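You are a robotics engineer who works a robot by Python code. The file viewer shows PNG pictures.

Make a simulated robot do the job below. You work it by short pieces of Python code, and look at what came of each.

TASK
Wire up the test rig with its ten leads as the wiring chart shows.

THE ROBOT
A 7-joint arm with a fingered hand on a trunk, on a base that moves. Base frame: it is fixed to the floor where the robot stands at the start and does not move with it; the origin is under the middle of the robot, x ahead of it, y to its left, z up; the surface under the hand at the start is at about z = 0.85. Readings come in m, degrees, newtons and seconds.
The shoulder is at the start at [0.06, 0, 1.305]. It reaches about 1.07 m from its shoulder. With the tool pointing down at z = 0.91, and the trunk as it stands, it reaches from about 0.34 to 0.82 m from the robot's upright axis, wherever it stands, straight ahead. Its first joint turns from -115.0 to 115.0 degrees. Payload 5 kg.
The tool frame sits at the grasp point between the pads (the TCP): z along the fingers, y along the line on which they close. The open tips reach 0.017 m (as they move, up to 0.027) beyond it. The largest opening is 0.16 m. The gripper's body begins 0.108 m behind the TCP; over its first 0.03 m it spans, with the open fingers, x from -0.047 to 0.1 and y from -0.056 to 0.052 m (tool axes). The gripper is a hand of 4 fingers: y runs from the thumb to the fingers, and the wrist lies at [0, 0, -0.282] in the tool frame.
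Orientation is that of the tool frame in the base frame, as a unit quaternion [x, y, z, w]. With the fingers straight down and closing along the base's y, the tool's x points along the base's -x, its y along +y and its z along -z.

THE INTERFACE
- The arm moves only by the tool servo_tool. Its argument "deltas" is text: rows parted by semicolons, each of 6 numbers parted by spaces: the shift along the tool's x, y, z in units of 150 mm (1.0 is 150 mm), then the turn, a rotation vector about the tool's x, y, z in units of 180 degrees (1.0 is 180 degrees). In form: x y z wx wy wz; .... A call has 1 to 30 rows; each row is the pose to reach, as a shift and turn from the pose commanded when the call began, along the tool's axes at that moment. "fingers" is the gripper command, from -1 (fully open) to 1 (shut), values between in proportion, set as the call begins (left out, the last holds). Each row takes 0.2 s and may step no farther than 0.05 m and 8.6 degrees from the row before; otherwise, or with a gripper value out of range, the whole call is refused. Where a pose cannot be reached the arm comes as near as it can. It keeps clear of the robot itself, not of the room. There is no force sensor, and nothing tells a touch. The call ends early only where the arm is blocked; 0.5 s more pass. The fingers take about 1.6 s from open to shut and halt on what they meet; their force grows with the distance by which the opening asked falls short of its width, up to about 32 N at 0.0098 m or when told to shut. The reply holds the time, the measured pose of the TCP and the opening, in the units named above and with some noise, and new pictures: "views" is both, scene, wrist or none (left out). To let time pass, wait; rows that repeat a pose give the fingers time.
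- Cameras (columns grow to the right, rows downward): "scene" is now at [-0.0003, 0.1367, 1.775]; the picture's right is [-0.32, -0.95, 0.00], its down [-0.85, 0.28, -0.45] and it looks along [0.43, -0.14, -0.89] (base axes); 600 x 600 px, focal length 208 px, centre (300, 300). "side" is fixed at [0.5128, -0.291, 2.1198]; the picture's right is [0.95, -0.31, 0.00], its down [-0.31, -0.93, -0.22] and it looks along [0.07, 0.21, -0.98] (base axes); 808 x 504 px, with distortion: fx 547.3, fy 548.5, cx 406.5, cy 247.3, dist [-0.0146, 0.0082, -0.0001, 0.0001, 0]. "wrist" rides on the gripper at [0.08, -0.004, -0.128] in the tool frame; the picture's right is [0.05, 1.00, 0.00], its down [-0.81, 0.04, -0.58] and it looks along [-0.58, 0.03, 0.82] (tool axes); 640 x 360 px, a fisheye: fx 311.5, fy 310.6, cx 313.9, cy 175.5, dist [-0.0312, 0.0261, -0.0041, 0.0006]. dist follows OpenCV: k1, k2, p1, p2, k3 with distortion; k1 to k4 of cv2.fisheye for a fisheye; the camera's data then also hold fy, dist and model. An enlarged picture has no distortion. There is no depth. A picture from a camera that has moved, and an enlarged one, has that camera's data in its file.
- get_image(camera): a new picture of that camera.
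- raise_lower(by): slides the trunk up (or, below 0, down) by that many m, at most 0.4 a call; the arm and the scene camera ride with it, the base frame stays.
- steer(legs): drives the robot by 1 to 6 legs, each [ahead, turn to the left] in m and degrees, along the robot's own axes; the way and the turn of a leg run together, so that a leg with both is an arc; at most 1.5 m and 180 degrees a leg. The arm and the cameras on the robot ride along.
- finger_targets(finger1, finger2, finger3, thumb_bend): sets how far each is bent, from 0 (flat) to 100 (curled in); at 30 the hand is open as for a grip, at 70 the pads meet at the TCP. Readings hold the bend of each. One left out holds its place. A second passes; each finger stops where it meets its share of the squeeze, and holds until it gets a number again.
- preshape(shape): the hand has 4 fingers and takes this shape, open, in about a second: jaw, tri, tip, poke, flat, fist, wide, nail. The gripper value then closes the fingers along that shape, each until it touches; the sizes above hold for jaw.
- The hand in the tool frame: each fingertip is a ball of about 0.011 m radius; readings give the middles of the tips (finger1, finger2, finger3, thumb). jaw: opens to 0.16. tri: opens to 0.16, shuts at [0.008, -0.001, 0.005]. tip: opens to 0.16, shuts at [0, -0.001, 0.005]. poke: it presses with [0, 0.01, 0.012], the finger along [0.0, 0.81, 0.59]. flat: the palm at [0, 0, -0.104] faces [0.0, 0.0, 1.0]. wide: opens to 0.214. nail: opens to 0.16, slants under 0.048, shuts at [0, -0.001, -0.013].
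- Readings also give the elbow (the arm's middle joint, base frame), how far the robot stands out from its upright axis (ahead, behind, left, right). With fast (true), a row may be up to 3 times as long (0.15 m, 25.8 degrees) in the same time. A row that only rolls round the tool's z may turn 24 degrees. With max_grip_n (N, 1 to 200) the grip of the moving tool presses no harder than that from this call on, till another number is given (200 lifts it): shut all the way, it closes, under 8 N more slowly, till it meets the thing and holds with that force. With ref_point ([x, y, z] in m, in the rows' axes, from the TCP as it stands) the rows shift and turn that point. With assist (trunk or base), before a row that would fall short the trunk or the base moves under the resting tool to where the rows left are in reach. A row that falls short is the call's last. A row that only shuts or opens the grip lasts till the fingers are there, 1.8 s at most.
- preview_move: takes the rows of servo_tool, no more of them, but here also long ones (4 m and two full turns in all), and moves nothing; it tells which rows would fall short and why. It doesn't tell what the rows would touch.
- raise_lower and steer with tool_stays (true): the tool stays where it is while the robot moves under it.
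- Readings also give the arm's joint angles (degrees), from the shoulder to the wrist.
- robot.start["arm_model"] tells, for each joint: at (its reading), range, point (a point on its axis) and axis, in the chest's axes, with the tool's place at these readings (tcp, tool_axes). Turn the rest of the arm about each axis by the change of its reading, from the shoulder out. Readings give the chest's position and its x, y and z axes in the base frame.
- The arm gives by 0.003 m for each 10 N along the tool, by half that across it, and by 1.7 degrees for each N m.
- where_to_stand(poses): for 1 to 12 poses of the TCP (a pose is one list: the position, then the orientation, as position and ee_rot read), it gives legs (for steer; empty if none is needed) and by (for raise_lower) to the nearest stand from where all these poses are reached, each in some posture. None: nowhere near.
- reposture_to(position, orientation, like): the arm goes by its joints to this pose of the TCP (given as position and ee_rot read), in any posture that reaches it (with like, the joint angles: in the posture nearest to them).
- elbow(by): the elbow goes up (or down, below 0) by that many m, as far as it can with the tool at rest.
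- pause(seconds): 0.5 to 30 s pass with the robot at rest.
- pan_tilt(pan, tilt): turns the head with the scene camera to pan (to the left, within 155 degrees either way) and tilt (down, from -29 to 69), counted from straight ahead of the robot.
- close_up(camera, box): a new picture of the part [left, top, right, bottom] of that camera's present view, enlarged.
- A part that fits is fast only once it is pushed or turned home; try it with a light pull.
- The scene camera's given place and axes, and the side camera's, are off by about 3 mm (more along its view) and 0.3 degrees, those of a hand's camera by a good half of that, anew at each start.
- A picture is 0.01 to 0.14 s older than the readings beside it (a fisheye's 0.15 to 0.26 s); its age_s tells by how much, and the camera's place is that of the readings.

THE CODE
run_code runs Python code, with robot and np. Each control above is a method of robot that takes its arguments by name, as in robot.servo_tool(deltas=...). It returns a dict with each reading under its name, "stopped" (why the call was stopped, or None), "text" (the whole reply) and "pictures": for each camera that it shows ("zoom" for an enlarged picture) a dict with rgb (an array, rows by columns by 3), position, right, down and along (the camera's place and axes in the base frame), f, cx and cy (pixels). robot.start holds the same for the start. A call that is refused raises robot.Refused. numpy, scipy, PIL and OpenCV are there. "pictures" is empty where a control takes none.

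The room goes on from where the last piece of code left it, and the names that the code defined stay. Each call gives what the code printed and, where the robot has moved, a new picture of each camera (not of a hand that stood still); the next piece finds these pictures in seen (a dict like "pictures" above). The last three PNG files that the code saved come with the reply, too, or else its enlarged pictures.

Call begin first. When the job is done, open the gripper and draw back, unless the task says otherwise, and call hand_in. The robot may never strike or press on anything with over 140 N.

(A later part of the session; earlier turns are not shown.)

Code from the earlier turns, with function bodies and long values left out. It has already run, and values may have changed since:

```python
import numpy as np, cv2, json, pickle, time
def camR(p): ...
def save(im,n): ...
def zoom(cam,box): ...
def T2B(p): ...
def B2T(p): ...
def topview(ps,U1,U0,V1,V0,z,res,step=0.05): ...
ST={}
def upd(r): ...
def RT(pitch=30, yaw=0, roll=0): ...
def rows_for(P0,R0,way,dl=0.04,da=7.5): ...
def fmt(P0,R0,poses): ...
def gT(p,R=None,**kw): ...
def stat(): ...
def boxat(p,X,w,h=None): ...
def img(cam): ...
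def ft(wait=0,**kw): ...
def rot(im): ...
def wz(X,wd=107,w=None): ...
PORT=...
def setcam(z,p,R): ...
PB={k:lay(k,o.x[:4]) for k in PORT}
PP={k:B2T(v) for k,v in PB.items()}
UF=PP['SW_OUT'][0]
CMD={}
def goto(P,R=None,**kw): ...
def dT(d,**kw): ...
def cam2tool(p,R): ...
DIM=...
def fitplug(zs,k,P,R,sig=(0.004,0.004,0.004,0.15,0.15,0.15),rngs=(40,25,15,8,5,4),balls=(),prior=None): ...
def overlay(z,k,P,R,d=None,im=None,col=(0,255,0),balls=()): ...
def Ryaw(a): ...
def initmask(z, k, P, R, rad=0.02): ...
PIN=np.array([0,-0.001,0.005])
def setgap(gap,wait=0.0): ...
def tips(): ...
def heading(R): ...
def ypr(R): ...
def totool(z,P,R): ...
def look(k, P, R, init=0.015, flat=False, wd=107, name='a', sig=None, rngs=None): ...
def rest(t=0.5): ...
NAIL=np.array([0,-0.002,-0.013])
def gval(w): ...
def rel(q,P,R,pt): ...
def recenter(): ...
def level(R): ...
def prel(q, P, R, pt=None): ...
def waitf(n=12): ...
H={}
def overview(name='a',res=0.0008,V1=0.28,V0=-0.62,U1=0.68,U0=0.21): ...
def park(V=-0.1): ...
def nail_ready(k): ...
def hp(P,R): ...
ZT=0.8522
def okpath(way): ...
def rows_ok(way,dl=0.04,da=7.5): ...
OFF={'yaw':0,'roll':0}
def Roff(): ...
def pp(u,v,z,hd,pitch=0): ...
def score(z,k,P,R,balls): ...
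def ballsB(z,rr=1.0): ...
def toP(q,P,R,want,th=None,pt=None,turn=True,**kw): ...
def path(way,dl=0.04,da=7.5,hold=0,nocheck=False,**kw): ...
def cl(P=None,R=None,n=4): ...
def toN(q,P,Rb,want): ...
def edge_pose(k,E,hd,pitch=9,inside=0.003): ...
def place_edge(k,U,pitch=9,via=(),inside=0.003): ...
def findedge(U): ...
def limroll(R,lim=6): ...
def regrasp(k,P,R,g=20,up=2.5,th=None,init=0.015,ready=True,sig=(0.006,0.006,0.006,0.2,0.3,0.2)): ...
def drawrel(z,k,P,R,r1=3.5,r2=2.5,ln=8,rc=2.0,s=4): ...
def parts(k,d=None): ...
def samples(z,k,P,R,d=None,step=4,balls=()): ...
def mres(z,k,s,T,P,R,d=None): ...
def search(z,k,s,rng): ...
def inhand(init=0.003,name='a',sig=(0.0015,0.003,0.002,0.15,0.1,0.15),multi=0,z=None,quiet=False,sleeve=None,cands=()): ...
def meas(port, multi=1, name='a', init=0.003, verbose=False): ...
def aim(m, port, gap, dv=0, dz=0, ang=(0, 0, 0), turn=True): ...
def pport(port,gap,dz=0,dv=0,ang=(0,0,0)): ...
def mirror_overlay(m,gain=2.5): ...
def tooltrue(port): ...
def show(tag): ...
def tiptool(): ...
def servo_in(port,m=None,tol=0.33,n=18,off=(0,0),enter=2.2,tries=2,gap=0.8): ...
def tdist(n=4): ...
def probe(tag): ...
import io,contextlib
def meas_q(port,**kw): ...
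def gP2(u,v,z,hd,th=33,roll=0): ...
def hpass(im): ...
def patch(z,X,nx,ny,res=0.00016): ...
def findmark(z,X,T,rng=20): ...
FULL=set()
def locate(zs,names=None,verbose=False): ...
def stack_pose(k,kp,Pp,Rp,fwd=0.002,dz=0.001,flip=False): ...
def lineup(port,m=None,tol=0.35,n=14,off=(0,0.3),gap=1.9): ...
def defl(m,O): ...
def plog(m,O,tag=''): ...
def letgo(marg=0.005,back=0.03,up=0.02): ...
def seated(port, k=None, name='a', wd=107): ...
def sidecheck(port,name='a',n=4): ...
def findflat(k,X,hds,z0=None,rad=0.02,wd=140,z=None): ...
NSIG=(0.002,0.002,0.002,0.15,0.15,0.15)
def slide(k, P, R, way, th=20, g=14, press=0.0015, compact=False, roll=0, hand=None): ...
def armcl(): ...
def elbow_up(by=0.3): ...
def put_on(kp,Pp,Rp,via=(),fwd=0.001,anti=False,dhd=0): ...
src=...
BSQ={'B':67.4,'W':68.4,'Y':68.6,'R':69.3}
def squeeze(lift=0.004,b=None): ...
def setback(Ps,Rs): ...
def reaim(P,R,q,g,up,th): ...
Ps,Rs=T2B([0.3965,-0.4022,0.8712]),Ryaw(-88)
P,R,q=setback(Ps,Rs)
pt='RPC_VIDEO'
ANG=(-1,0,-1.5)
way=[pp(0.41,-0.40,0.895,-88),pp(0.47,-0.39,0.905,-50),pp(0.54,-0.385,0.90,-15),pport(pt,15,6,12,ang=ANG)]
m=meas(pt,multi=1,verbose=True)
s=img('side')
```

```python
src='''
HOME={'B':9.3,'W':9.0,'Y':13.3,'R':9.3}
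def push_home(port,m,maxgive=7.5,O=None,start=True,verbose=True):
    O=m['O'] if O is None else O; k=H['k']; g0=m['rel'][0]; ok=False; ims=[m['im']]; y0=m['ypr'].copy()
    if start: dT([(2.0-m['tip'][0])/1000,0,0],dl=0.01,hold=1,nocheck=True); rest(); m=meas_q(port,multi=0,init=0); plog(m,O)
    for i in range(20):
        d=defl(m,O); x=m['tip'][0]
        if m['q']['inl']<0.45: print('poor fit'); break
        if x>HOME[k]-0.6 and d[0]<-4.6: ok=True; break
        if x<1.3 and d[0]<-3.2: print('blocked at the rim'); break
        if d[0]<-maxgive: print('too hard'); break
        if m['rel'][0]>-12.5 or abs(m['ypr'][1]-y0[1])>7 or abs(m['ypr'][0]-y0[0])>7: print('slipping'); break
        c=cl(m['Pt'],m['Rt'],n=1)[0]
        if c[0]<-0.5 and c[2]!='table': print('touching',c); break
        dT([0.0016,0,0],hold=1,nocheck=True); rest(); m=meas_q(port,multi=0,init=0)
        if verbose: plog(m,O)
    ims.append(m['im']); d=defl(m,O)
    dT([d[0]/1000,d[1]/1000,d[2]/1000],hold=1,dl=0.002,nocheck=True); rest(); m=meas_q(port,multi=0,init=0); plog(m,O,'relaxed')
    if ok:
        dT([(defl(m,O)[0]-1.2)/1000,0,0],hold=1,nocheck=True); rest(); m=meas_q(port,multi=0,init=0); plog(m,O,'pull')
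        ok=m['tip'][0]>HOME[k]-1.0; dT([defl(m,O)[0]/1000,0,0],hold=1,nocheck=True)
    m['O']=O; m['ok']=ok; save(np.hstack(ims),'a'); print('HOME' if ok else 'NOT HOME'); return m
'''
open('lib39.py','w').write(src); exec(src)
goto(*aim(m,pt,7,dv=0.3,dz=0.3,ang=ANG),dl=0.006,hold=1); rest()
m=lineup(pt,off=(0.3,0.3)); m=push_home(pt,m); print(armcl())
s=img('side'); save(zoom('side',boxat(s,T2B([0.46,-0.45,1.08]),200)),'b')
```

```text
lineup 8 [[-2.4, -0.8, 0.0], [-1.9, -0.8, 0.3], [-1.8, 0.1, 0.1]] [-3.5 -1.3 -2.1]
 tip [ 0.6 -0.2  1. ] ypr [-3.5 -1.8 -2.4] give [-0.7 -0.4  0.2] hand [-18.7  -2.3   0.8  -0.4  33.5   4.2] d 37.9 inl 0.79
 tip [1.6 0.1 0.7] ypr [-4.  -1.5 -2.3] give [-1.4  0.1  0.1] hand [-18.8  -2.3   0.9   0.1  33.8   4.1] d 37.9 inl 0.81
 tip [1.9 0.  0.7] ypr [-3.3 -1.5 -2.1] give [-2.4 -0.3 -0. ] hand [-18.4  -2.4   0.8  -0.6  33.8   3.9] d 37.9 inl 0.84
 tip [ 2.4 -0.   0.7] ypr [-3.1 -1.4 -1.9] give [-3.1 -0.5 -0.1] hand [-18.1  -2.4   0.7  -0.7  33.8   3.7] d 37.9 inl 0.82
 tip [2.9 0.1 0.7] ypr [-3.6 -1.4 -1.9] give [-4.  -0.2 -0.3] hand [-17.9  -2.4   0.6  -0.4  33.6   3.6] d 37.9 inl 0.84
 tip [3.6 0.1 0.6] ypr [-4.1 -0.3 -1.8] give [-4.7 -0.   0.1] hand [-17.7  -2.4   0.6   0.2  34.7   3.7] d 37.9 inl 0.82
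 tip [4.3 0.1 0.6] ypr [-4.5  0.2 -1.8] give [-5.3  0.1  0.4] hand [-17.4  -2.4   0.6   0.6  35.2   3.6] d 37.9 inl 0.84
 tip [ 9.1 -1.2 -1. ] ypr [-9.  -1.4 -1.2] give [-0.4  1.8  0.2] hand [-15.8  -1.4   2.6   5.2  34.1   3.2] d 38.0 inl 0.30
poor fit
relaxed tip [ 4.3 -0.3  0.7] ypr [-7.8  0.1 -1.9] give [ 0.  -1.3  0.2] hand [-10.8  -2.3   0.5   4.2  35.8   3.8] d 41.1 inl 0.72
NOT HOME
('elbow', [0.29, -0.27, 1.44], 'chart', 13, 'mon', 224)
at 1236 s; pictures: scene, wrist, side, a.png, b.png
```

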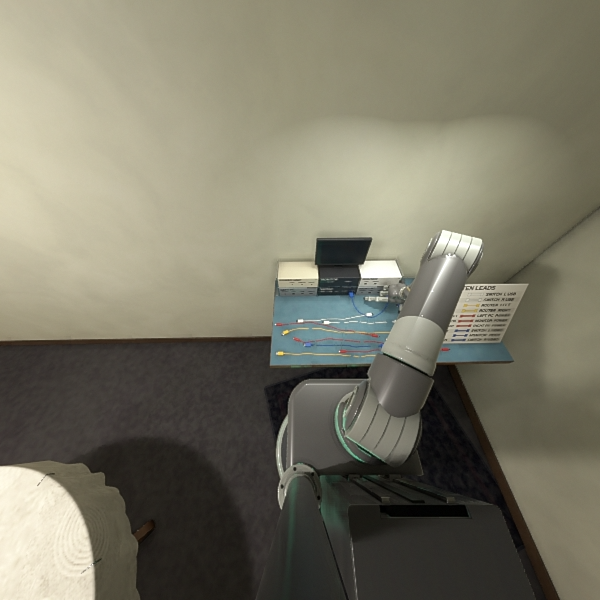

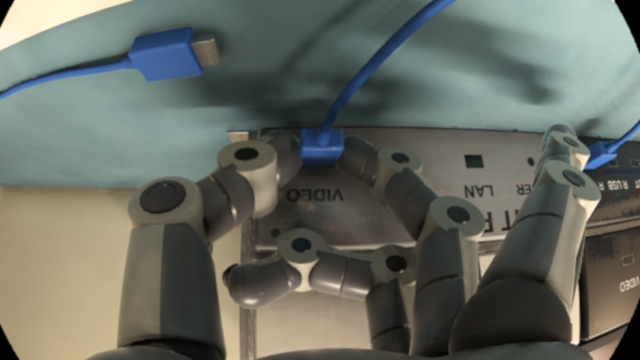

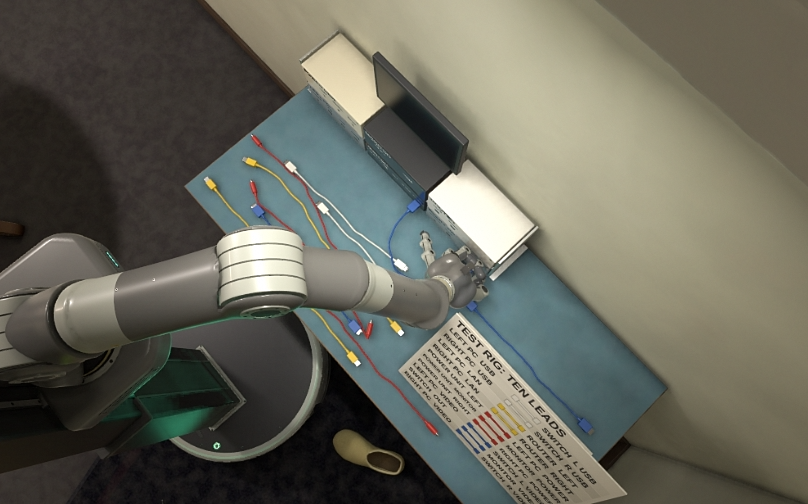

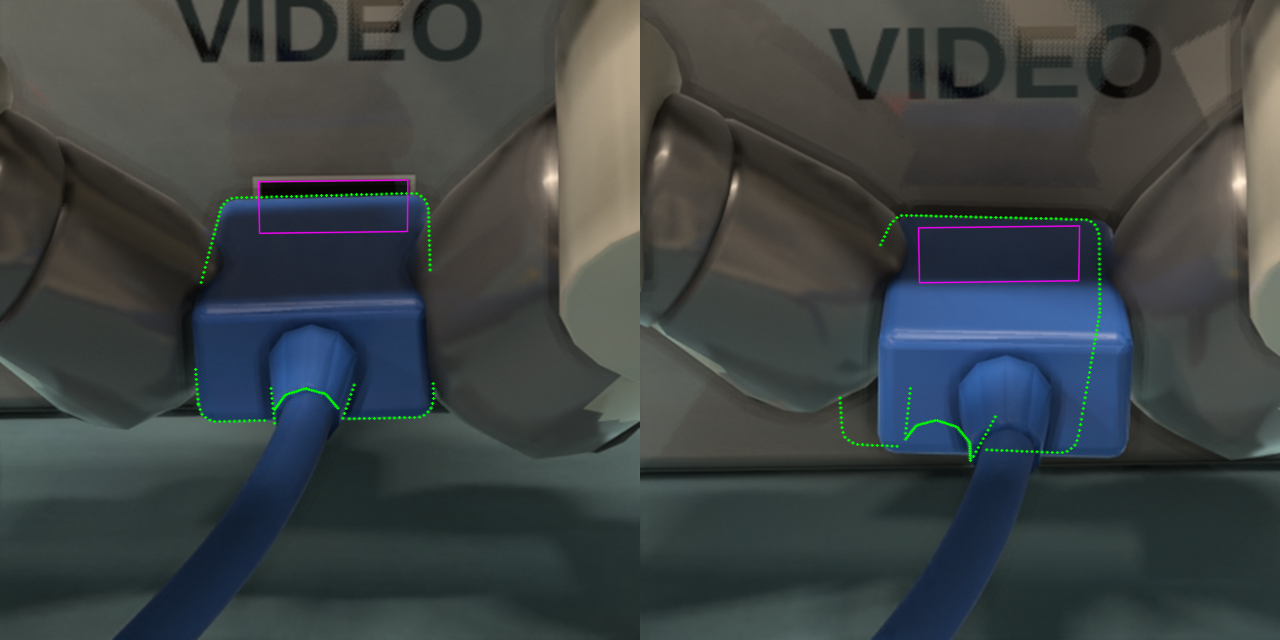

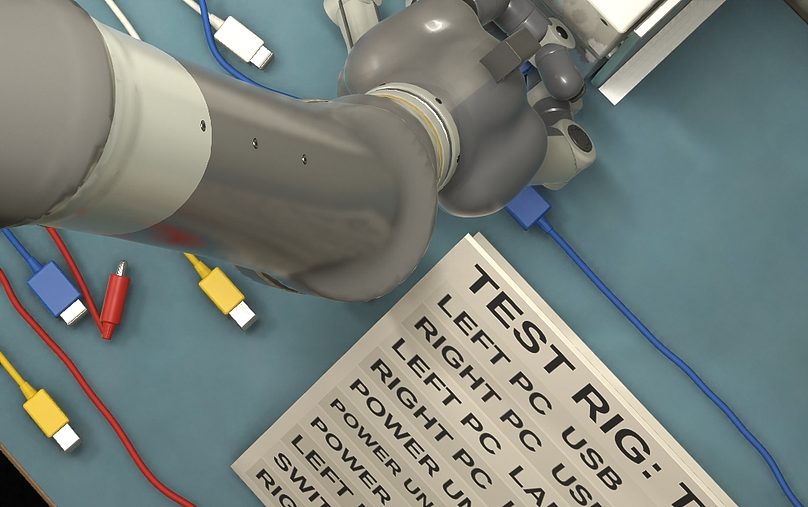

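```python
src='''
def seated(port,k=None,name='a',wd=107,starts=(0,-0.003,-0.006),sleeve=False,quiet=False):
    # true pose of a plug that sits in a socket, and of the tool
    k=k or PORT[port][2]; X=PP[port]; z=wz(PB[port]-T2B([0.02,0,0]),wd)
    zs=[z]+[wz(T2B([UF,X[1]+d,0.9]),180) for d in (0.125,-0.135) if -0.47<X[1]+d<0.21]; r=locate(zs); zt=setcam(z,r[0],r[1])
    Pt,Rt=cam2tool(r[0],r[1]); b=ballsB(zt); best=None; l=DIM[k]['l']/1000
    for dx in starts:
      for a in (0,-4,4):
        R0=Ryaw(a); P0=PB[port]+T2B([dx+0.0005,0,0.0005])+R0[:,0]*dx*0
        P,R,q=fitplug([zt],k,P0,R0,sig=(0.004,0.0007,0.0003,0.05,0.06,0.1),rngs=(12,8,5,3),balls=b); sc=score(zt,k,P,R,b)
        if best is None or sc>best[0]: best=(sc,P,R,q)
    sc,P,R,q=best; im=rot(overlay(zt,k,P,R,balls=b)); q['z']=zt
    if name: save(im,name)
    m=dict(P=P,R=R,Pt=Pt,Rt=Rt,im=im,q=q,sh=(B2T(P)-X)*1000,ypr=ypr(R)); m['rel']=np.r_[R.T@(Pt+Rt@PIN-P)*1000,prel(q,P,R)[1]]
    if not quiet: print(port,'shoulder',m['sh'].round(1),m['ypr'].round(1),'hand',m['rel'].round(1),'inl %.2f'%q['inl'])
    return m
'''
open('lib40.py','w').write(src); exec(src)
FULL.add(pt); letgo(marg=0.004); rest(); ms=seated(pt); im0=ms['im']
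dT([-0.027,0.0,0.0],dl=0.006,hold=1); rest(); ms=seated(pt); save(np.hstack([im0,ms['im']]),'a')
```

```text
open [0.0, 61.0, 100.0, 63.0] (array([0.0003, 0.028 , 0.0071]), array([ 0.0002, -0.0282,  0.0044]))
RPC_VIDEO shoulder [-4.7  0.4  0.6] [-4.9  0.5  1.2] hand [-11.   -0.    0.8   1.3  36.    0.8] inl 0.97
RPC_VIDEO shoulder [-4.9  0.4  0.7] [-4.7  0.2  1.3] hand [-37.6  -2.1   0.5   1.   35.8   0.5] inl 1.00
at 1240 s; pictures: scene, wrist, side, a.png
```

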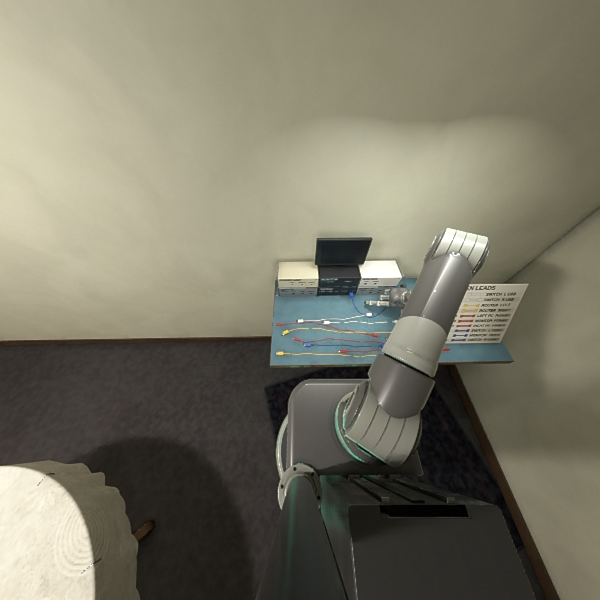

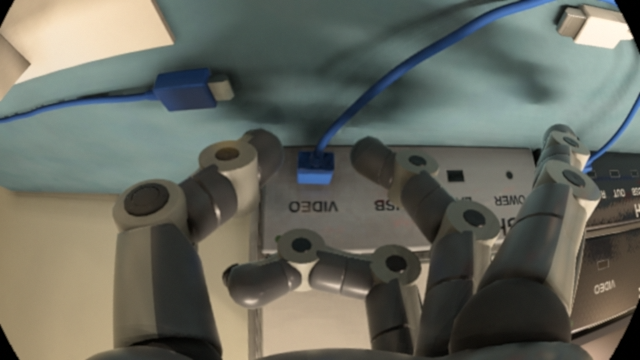

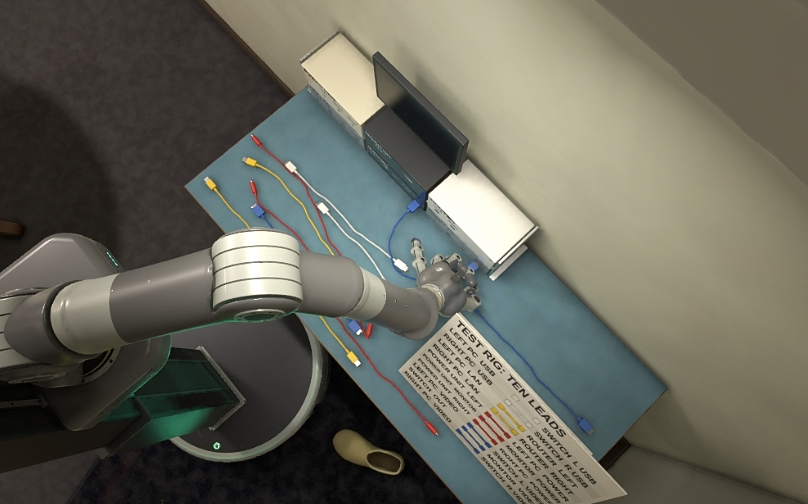

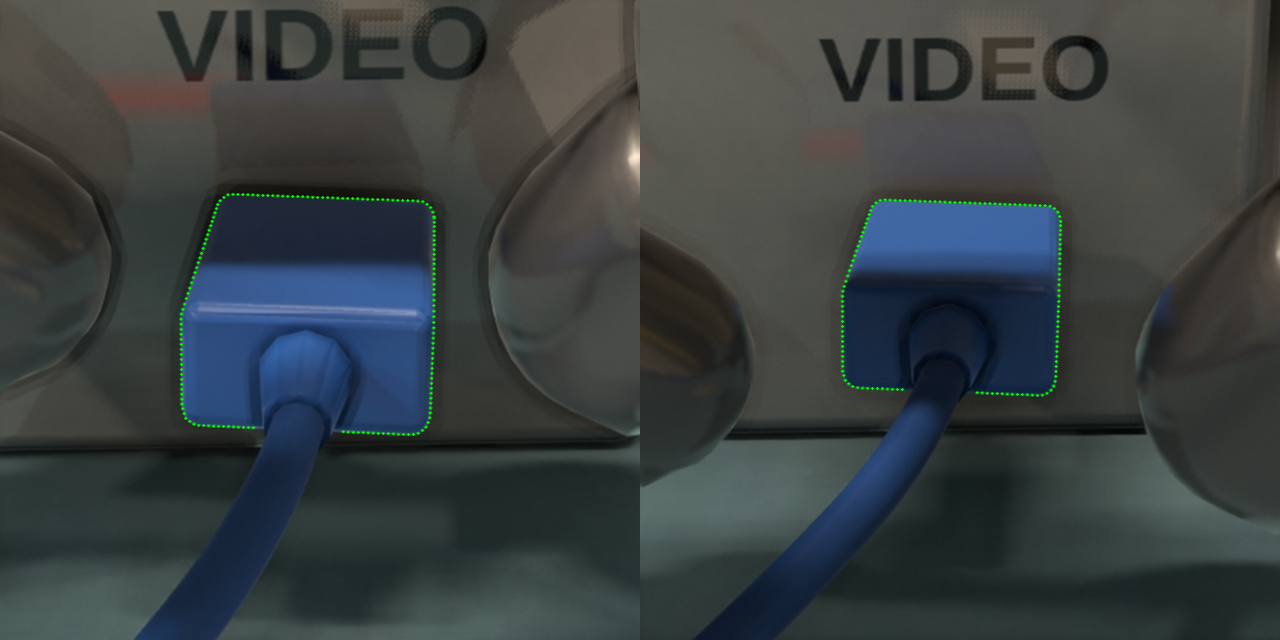

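```python
src='''
def tooltrue(port):
    X=PP[port]; zs=[wz(PB[port]-T2B([0.02,0,0]),107)]+[wz(T2B([UF,X[1]+d,0.9]),180) for d in (0.125,-0.135) if -0.47<X[1]+d<0.21]
    r=locate(zs); Pt,Rt=cam2tool(r[0],r[1]); return Pt,Rt,setcam(zs[0],r[0],r[1])
def mid(): a,b=tips(); return (a+b)/2*[0,0,1]+[0,-0.001,0]
def push_back(port,ms,b=69.4,maxgive=7.0,dz=0.0004,gx=11.5):
    k=PORT[port][2]; L=DIM[k]['L']/1000; X=PP[port]; pin=np.array([0,-0.001,0.0052])
    G=B2T(ms['P']-ms['R'][:,0]*(L+gx/1000)); G[2]=0.5*G[2]+0.5*(X[2]+dz)
    goto(CMD['P']+T2B(G)-(ms['Pt']+ms['Rt']@pin),hold=1,dl=0.004); rest()
    setgap(0.012); ft(0.5,finger2=b,thumb_bend=b); rest()
    Pt,Rt,z=tooltrue(port); O=B2T(Pt-CMD['P']); ims=[rot(z['rgb'])]; print('behind',((B2T(Pt+Rt@pin)-X)*1000).round(1),tips())
    ok=False; prev=None
    for i in range(16):
        p=(B2T(Pt+Rt@pin)-X)*1000; gv=(B2T(Pt-CMD['P'])-O)*1000
        if gv[0]<-maxgive: break
        dv=np.clip(-(p[1]-gv[1]-0.3),-0.7,0.7) if gv[0]<-1 else 0
        dT([0.0019,dv/1000,0],hold=1,nocheck=True); rest(); Pt,Rt,z=tooltrue(port); a,c=tips()
        print('  at',((B2T(Pt+Rt@pin)-X)*1000).round(1),'give',((B2T(Pt-CMD['P'])-O)*1000).round(1),'tips',(a*1000).round(1),(c*1000).round(1))
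        if np.linalg.norm(a-c)>0.034: print('fingers spread'); break
    ims.append(rot(z['rgb'])); gv=B2T(Pt-CMD['P'])-O
    dT(gv-[0.001,0,0],hold=1,dl=0.003,nocheck=True); setgap(0.022,0.5); rest(); ms=seated(port); save(np.hstack(ims+[ms['im']]),'a'); return ms
'''
open('lib41.py','w').write(src); exec(src)
ms=push_back(pt,ms)
```

```text
behind [-42.6   3.4   0.6] (array([-0.0007,  0.012 ,  0.0067]), array([ 0.0001, -0.015 ,  0.0032]))
  at [-41.2   3.2   0.4] give [-0.5 -0.2 -0.2] tips [ 0.2 13.1  6.1] [  0.1 -15.    3.2]
  at [-40.6   3.    1.3] give [-1.8 -0.4  0.7] tips [-0.4 12.9  7.1] [  0.1 -15.    3.2]
  at [-40.1   2.5   1.1] give [-3.2 -0.2  0.5] tips [-0.4 12.   5.8] [  0.2 -15.    5.6]
  at [-39.6   2.1   0.8] give [-4.6  0.1  0.1] tips [ 0.6 12.6  6.7] [  0.1 -14.2   4.1]
  at [-39.4   1.9   1.3] give [-6.3  0.6  0.7] tips [ 0.6 12.6  6.7] [  0.1 -14.2   4.1]
  at [-36.8   1.7   1.2] give [-5.6  1.1  0.6] tips [-0.1 13.7  7. ] [  0.1 -14.2   4.1]
  at [-35.7   0.5   1.5] give [-6.4  0.2  0.9] tips [-0.2 11.4  6. ] [  0.6 -15.8   5.6]
  at [-34.9   0.1   0.9] give [-7.5 -0.2  0.3] tips [ 0.5 13.3  6.1] [  0.1 -12.6   2.4]
RPC_VIDEO shoulder [-0.5 -0.   0.4] [ 0.2 -0.5  1.6] hand [-35.4   0.5   1.2  -3.7  35.    0.3] inl 1.00
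at 1256 s; pictures: scene, wrist, side, a.png
```

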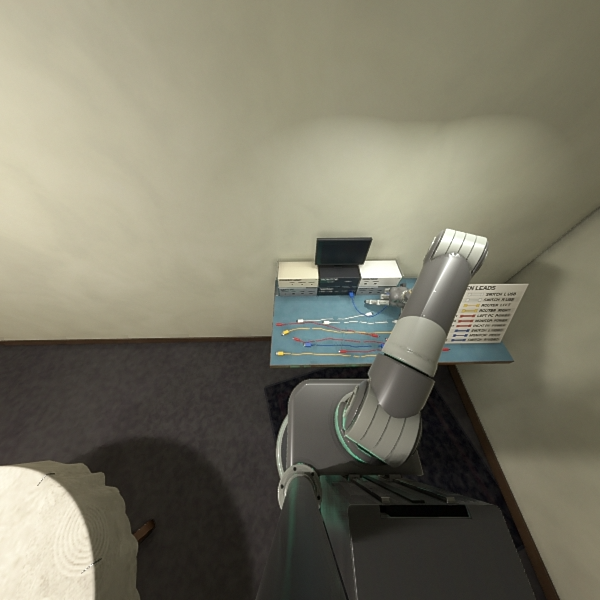

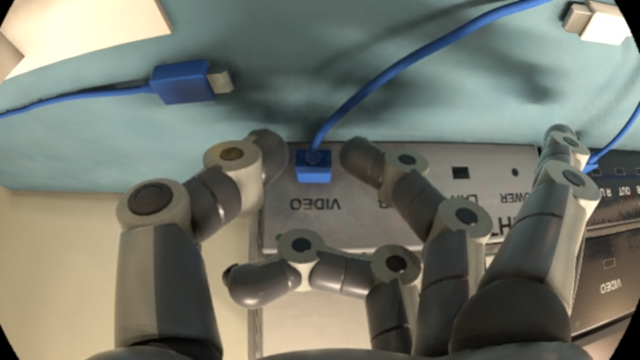

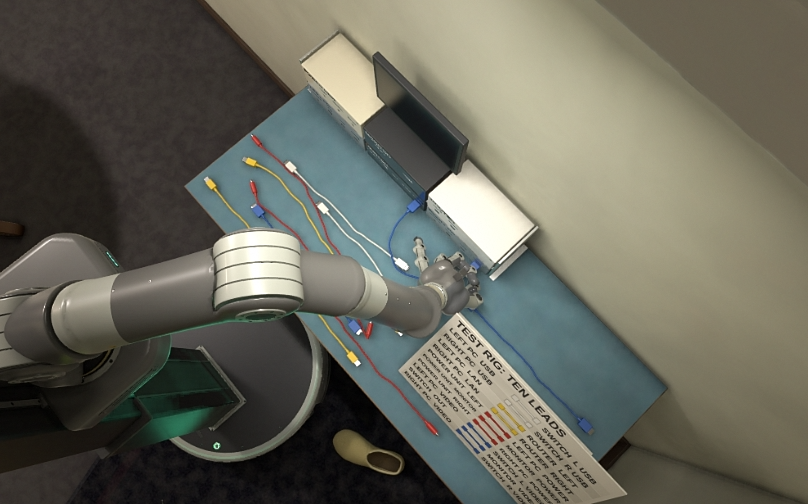

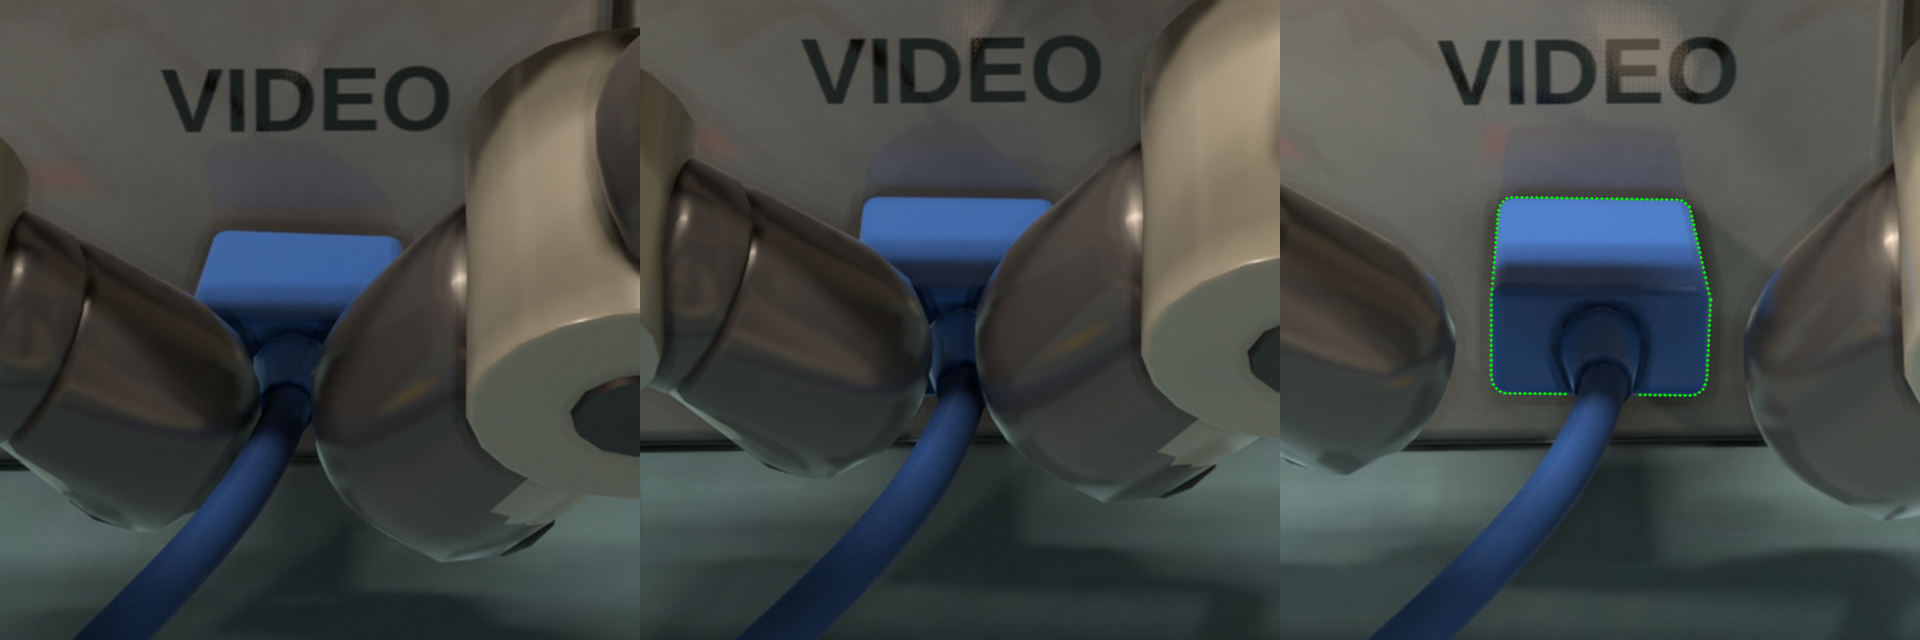

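```python
src='''
def sidecheck(ports,name='a',n=3):
    s=img('side'); out=[]
    for port in ports:
        zs=[zoom('side',boxat(s,PB[port]-T2B([0.012,0,0]),135)) for i in range(n)]; z=zs[0]; z['rgb']=np.mean([a['rgb'] for a in zs],0).astype(np.uint8)
        k=PORT[port][2]; X=PP[port]; im=topview([z],X[0]+0.016,X[0]-0.036,X[1]+0.022,X[1]-0.022,X[2]+DIM[k]['H']/2000,0.00012,step=0)
        im=np.clip(im*(1.0 if k=='W' else 1.4),0,255).astype(np.uint8); y=int((0.016+SOFF)/0.00012); w=im.shape[1]
        cv2.line(im,(0,y),(70,y),(255,0,255),1); cv2.line(im,(w-60,y),(w,y),(255,0,255),1); cv2.putText(im,port,(4,im.shape[0]-8),0,0.5,(255,0,255),1); out.append(im)
    if name: save(np.hstack(out),name)
SOFF=0.0016
'''
open('lib42.py','w').write(src); exec(src)
dT([-0.015,0.005,0.025],dl=0.01); dT([-0.03,0.06,0.04]); park(); ps=overview('b'); sidecheck(['SW_RVIDEO','RPC_VIDEO'])
```

```text
at 1263 s; pictures: scene, wrist, side, b.png, a.png
```

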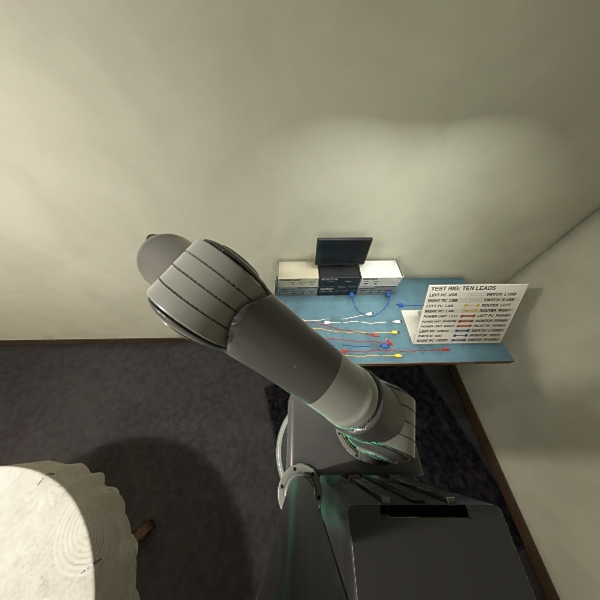

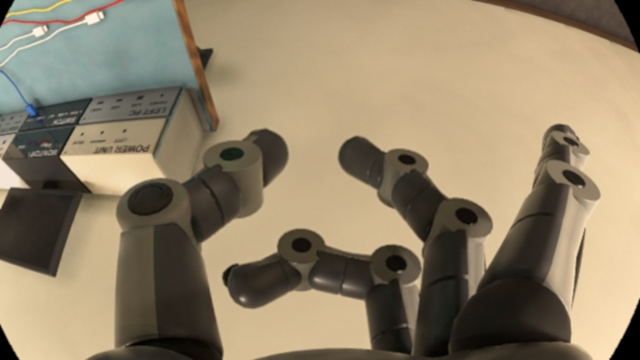

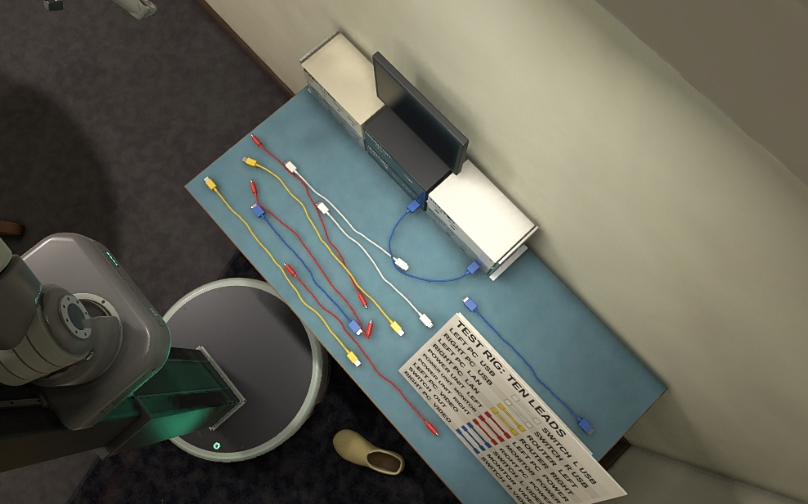

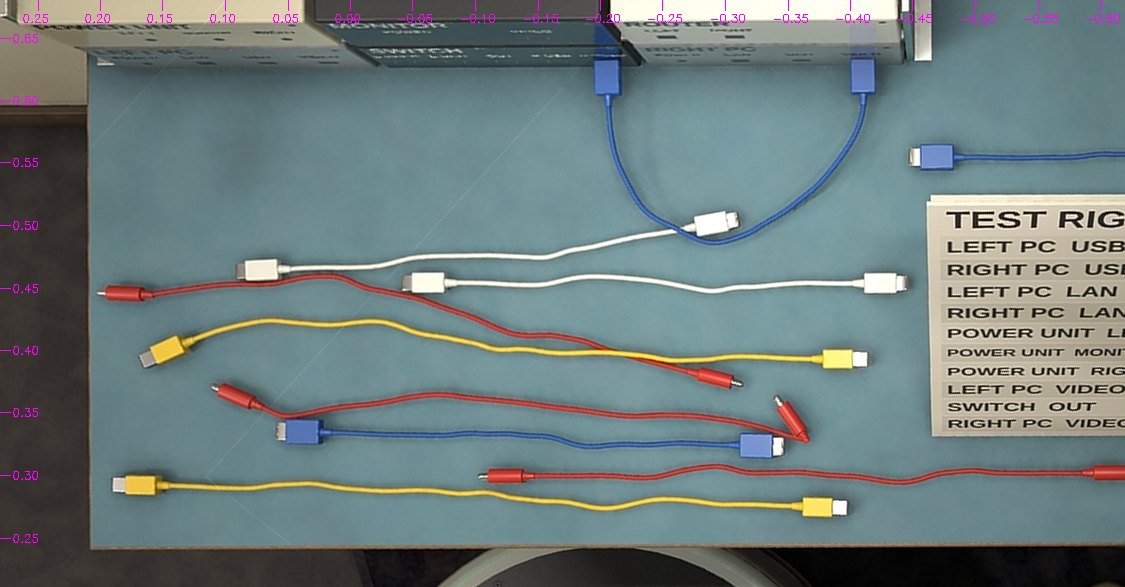

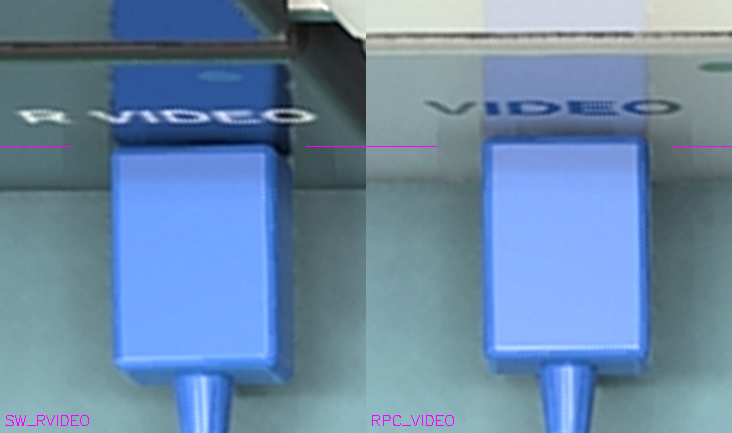

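```python
src='''
def to_left(V=0.05,U=0.46,z=1.0):
    # into the wrist posture that suits heading 90
    P=B2T(CMD['P'])
    if P[2]<0.97: gT([min(P[0],0.55),P[1],0.98])
    gT([U+0.02,V,z],RT(48,10),dl=0.035); way=[(T2B([U,V,z]),RT(40,55)),(T2B([U,V,z]),RT(30,90))]
    if not rows_ok(way,da=7.5): raise RuntimeError('no way')
    path(way,da=7.5); recenter()
def hover(k,X,hd,roll=2,h=0.065,back=0.0,hds=None,rad=0.02,hand=None):
    R=RT(0,hd if hand is None else hand,roll); way=[(T2B([X[0],X[1],ZT+h])+Ryaw(hd if hand is None else hand)[:,0]*back-R@NAIL,R)]
    if not rows_ok(way): raise RuntimeError('no way')
    path(way); rest(); recenter(); return findflat(k,X,hds or [hd],rad=rad)
def nailpick(k,X,hd,g=13,flip=False,lift=0.024,init=0.012,stop=False,roll=2,hover=0.03,press=10.2,z0=None,force=8):
    z0=ZT if z0 is None else z0
    P=T2B([X[0],X[1],z0+DIM[k]['H']/2000]); R=Ryaw(hd); fl=180 if flip else 0
    Rh=RT(0,hd+fl,roll); G=P-R[:,0]*g/1000; G[2]=z0+0.012+hover
    recenter(); path([(G-Rh@NAIL+[0,0,0.02],Rh),(G-Rh@NAIL,Rh)]); rest(); recenter()
    C=B2T(P-R[:,0]*DIM[k]['L']/2000); P,R,q=findflat(k,C,[hd],rad=init,wd=115,z0=z0)
    if q['inl']<0.6: raise RuntimeError('bad fit')
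    def to(h,turn):
        d=(np.array([-g,0,h-DIM[k]['H']/2])-rel(q,P,R,NAIL))/1000; hd=heading(R)
        Gn=CMD['P']+CMD['R']@NAIL+Ryaw(hd)@d; Rn=CMD['R']
        if turn: Rn=RT(0,hd+fl,roll)@cam2tool(q['z']['position'],camR(q['z']))[1].T@CMD['R']
        goto(Gn-Rn@NAIL,Rn,hold=1,dl=0.012); rest()
    with contextlib.redirect_stdout(io.StringIO()):
        to(max(DIM[k]['H']+11,press+6),True); P,R,q=look(k,P,R,flat=True,init=0.004)
        if stop: return P,R,q
        to(press+2.5,False); P,R,q=look(k,P,R,flat=True,init=0.004)
        to(press,False); P,R,q=look(k,P,R,flat=True,init=0.004)
    e=rel(q,P,R,NAIL); print(e.round(1),'h %.1f inl %.2f'%(e[2]+DIM[k]['H']/2,q['inl'])); im0=q['im']
    H['k']=k; H['pt'],H['rt']=totool(q['z'],P,R)
    P0,R0=CMD['P'],CMD['R']; poses=[(P0,R0)]*2+rows_for(P0,R0,[(P0+[0,0,lift],R0)],0.008)
    upd(robot.servo_tool(deltas=fmt(P0,R0,poses),fingers=gval(max(0.002,DIM[k]['W']/1000-0.011)),max_grip_n=force)); CMD['P']=poses[-1][0]
    rest(1); ft(0.5,finger1=0,finger3=0)
    q=inhand(init=0.008,sig=NSIG); a,b=tips(); print('gap %.1f'%(np.linalg.norm(a-b)*1000),ST['bend'])
    save(np.hstack([im0,q['im']]),'a'); return q['inl']>0.55
'''
open('lib43.py','w').write(src); exec(src)
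to_left(0.12,0.42); nail_ready('W'); stat()
Py,Ry,qy=hover('Y',(0.40,0.146),115,hand=100); imy=qy['im']; stat()
gT([0.44,0.0,0.94],RT(0,92,2))
print(nailpick('W',(0.455,-0.049),90,g=13,roll=2,press=15)); save(imy,'b'); stat()
```

```text
T pos [0.4173 0.1178 0.9995] z [-0.0026  0.4992 -0.8665] y [-1.     -0.0078 -0.0015] w 0.0259 bend [1.0, 69.0, 1.0, 54.0] q [-62.9, 68.9, -66.0, 122.9, -48.1, -101.8, -28.7] t 1275.5
found Y [0.3975 0.1557 0.8583] [113.    4.3  -2. ] inl 0.87
T pos [0.3976 0.1463 0.9052] z [-0.0335 -0.0058 -0.9994] y [-0.9843 -0.1733  0.034 ] w 0.0259 bend [2.0, 69.0, 1.0, 54.0] q [-83.6, 88.0, -69.6, 113.2, -60.1, -85.5, -16.0] t 1277.5
found W [ 0.4552 -0.0501  0.8574] [89.7  0.5  0.1] inl 1.00
[-13.4  -0.1  10.7] h 15.1 inl 0.98
   in hand [-13.2   2.   -7. ] [0.4 0.5 1.6] inl 0.82 sc 143 sd [0.1 0.  0.1 0.3 0.2 0.1] T [ 0.4584 -0.0492  0.8799] [89.   0.3  0.3]
gap 31.6 [15.0, 73.0, 15.0, 58.0]
True
T pos [ 0.4546 -0.0607  0.8787] z [-0.0354  0.0035 -0.9994] y [-0.9993  0.0123  0.0355] w 0.1151 bend [15.0, 73.0, 15.0, 58.0] q [-57.7, 92.5, -69.8, 111.6, -55.8, -87.5, -30.0] t 1288.7
at 1289 s; pictures: scene, wrist, side, a.png, b.png
```

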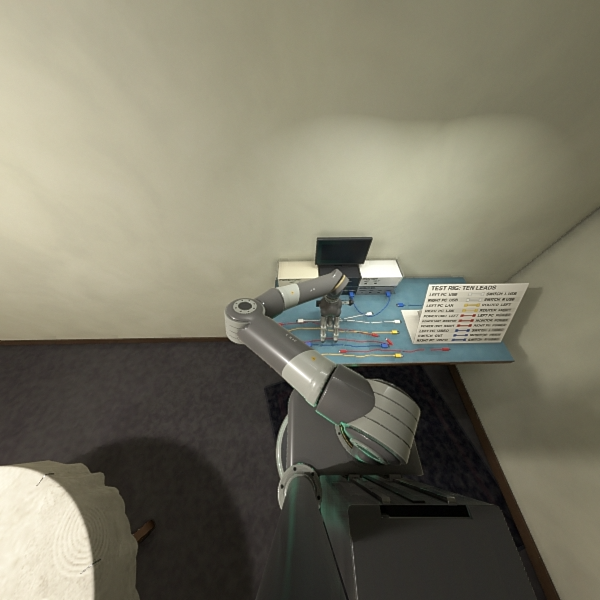

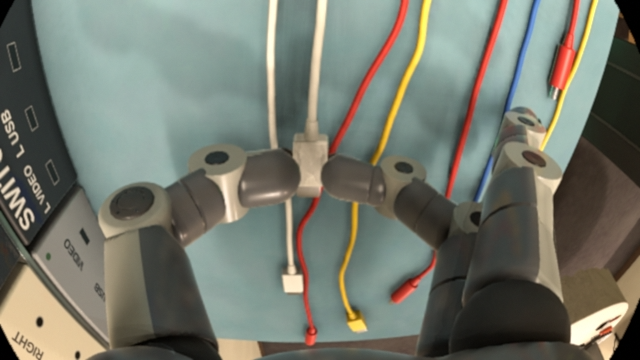

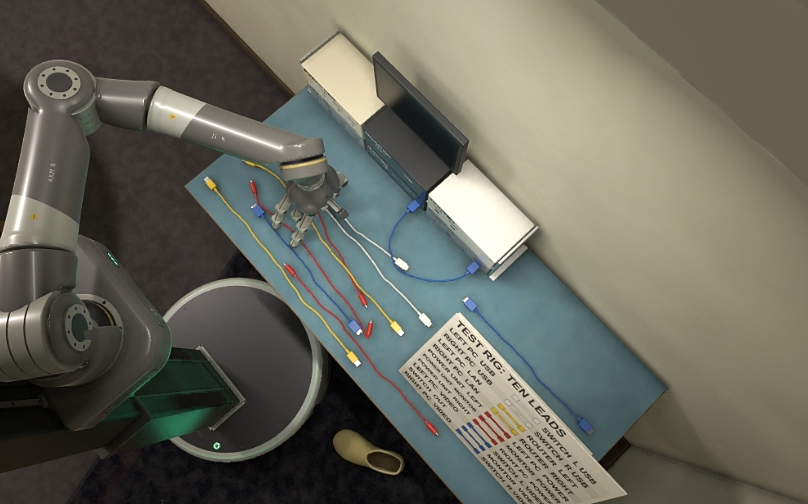

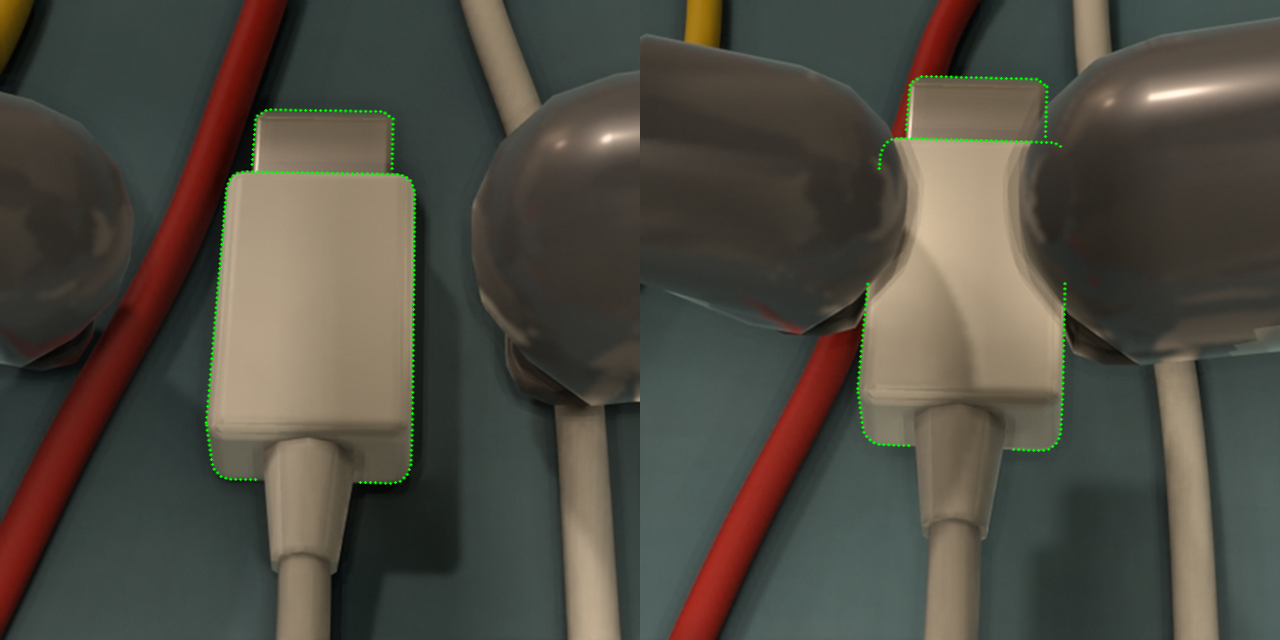

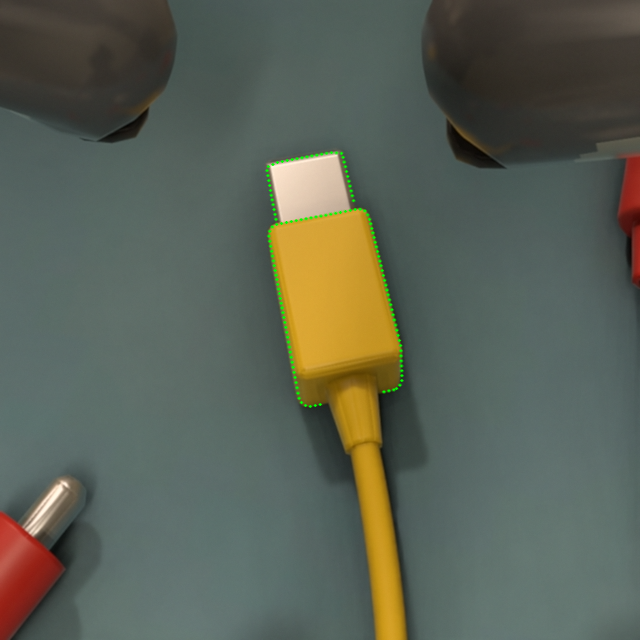

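```python
elbow_up(0.12)
via=[pp(0.445,0.0,0.885,95),pp(0.415,0.11,0.885,104)]
print(okpath(via)); P,R=put_on('Y',Py,Ry,via=via,fwd=0.0,dhd=-6); stat()
```

```text
('elbow', [0.27, 0.17, 1.4], 'chart', 353, 'mon', 163) [-47.5, 73.5, -53.9, 111.6, -79.6, -61.0, -39.8]
True
   in hand [-13.2   1.8  -6.5] [-0.1  2.2  1.2] inl 0.58 sc 87 sd [0.1 0.1 0.1 0.4 0.2 0.1] T [0.3992 0.1568 0.8715] [107.7   0.4   0.1]
plug W T [0.3988 0.1615 0.8717] ypr [105.2  -5.9   0.3] inl 0.52 n 145 sd [0.23 0.03 0.22 0.62 0.92 0.14]
moved [ 4.2 -1.7  1.2] -1.8
T pos [0.4002 0.145  0.8687] z [-0.031   0.0259 -0.9992] y [-0.9541 -0.2988  0.0219] w 0.0261 bend [1.0, 69.0, 2.0, 54.0] q [-68.9, 69.9, -48.4, 112.0, -82.0, -55.1, -36.3] t 1300.9
at 1301 s; pictures: scene, wrist, side, a.png
```

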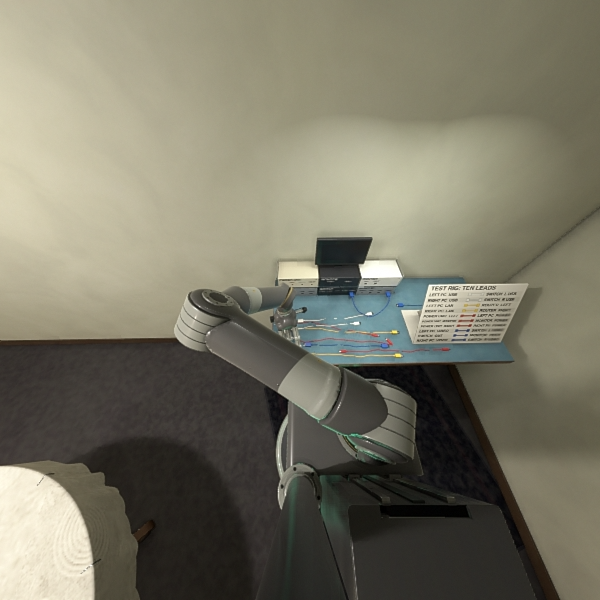

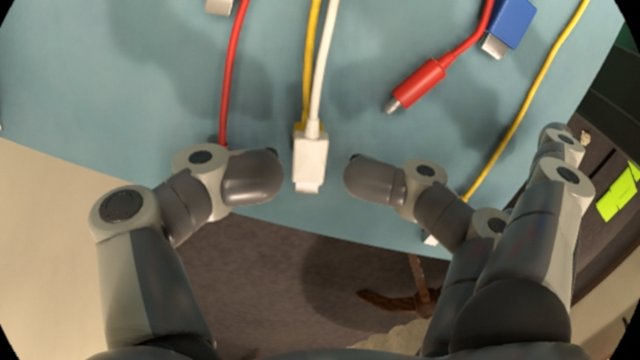

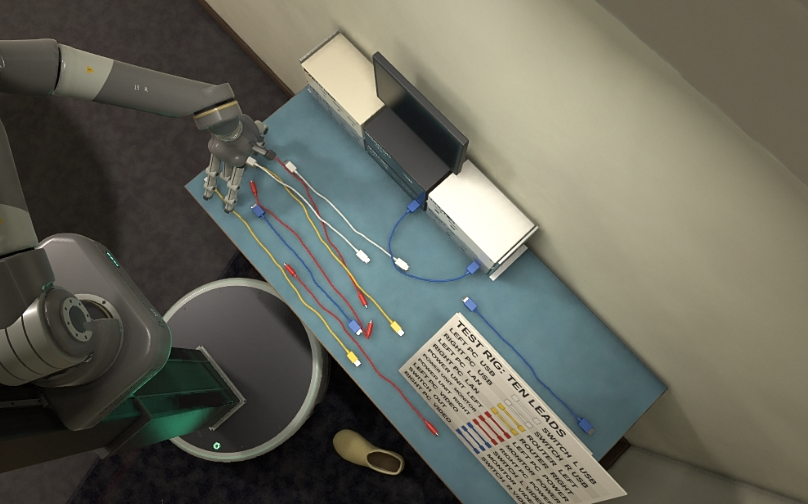

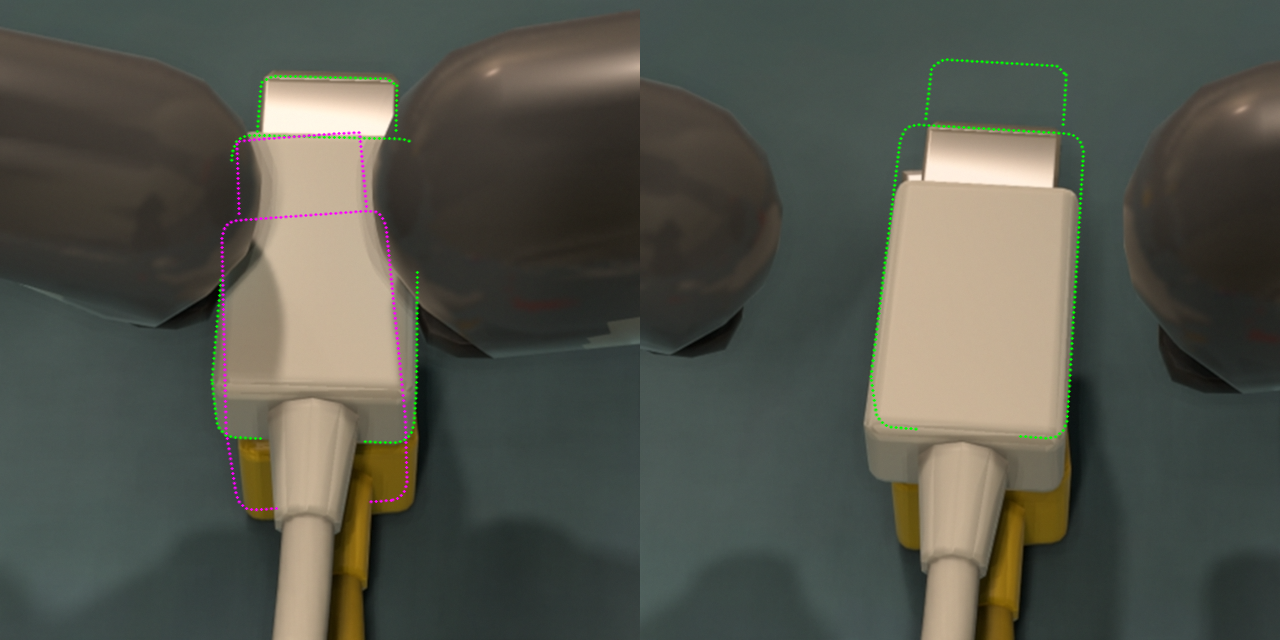

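```python
src='''
def cimg(z,k):
    if 'C'+k not in z:
        im=cv2.GaussianBlur(z['rgb'].astype(np.float32),(0,0),1.1); R,G,B=im[...,0],im[...,1],im[...,2]
        if k=='B': c=(B-R)/(B+R+24)*130
        elif k=='Y': c=(R+G-2*B)/(R+G+2*B+40)*110
        elif k=='R': c=(R-G)/(R+G+24)*110
        else: c=np.log(np.minimum(R,1.3*B)+25)*60
        z['C'+k]=c
    return z['C'+k]
def colr(im,k):
    R,G,B=im[...,0],im[...,1],im[...,2]
    return {'Y':(R+G)/2-B,'B':B-R,'R':R-G,'W':0.4*R+0.35*B}[k]
def look(k,P,R,init=0.015,flat=False,wd=107,name='a',sig=None,rngs=None,z=None):
    z=z or wz(P-R[:,0]*0.014,wd); b=ballsB(z)
    sig=sig or ((0.004,0.004,0.003,0.03,0.03,0.2) if flat else (0.004,0.004,0.004,0.15,0.15,0.15))
    Pi=initmask(z,k,P,R,init) if init else P; best=None
    for P0,rg in ((Pi,(25,15,8,5,4)),(P,(18,10,6,4)),(Pi-R[:,0]*0.004,(14,8,5,4)),(Pi+R[:,0]*0.003,(14,8,5,4))):
        P1,R1,q=fitplug([z],k,P0,R,sig=sig,balls=b,rngs=rg); sc=score(z,k,P1,R1,b)
        if best is None or sc>best[0]: best=(sc,P1,R1,q)
        if q['inl']>0.9: break
    sc,P,R,q=best; q['im']=rot(overlay(z,k,P,R,balls=b)); q['z']=z
    if name: save(q['im'],name)
    print('plug',k,'T',B2T(P),'ypr',ypr(R).round(1),'inl %.2f n %d'%(q['inl'],q['n']))
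    return P,R,q
SSIG=(0.003,0.003,0.002,0.05,0.05,0.1)
'''
open('lib44.py','w').write(src); exec(src)
P,R,q=look('W',T2B([0.3985,0.1575,0.8700]),Ryaw(105.5),init=0.005,sig=SSIG)
dT([0,0,0.06],dl=0.02); OFF.update(yaw=-9,roll=-2)
regrasp('W',P,R,g=20,up=0.3,th=36,init=0.006,sig=SSIG); stat(); print(cl())
save(np.hstack([H['im0'],rot(img('wrist')['rgb'].repeat(2,0).repeat(2,1))[40:680,:640]]),'a')
```

```text
plug W T [0.4001 0.1566 0.8698] ypr [105.4   0.5   0.3] inl 0.78 n 213
hand [0.0, 63.0, 100.0, 63.0] (array([-0.0002,  0.0253,  0.0062]), array([ 0.0004, -0.0273,  0.0044]))
plug W T [0.4013 0.1552 0.8714] ypr [105.2  -0.4  -0.1] inl 0.85 n 195
plug W T [0.3999 0.1554 0.8725] ypr [105.3  -0.6   0.3] inl 0.76 n 162
plug W T [0.4008 0.1542 0.8705] ypr [105.   -0.3  -0. ] inl 0.83 n 167
(array([-20.9541,   0.1861,   0.1802]), array([-9.1, 36.1, -1.8])) [(3.8, 'f1', 'table'), (5.5, 'f2', 'table'), (7.1, 'th', 'table')]
T pos [0.4048 0.1327 0.8743] z [-0.0377  0.5934 -0.8041] y [-0.9943 -0.1026 -0.0291] w 0.1433 bend [0.0, 63.0, 100.0, 63.0] q [-37.5, 66.6, -33.0, 115.7, -57.1, -76.9, -59.3] t 1316.3
[(3.8, 'f1', 'table'), (5.5, 'f2', 'table'), (7.1, 'th', 'table'), (58.3, 'f3', 'table')]
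at 1316 s; pictures: scene, wrist, side, a.png
```

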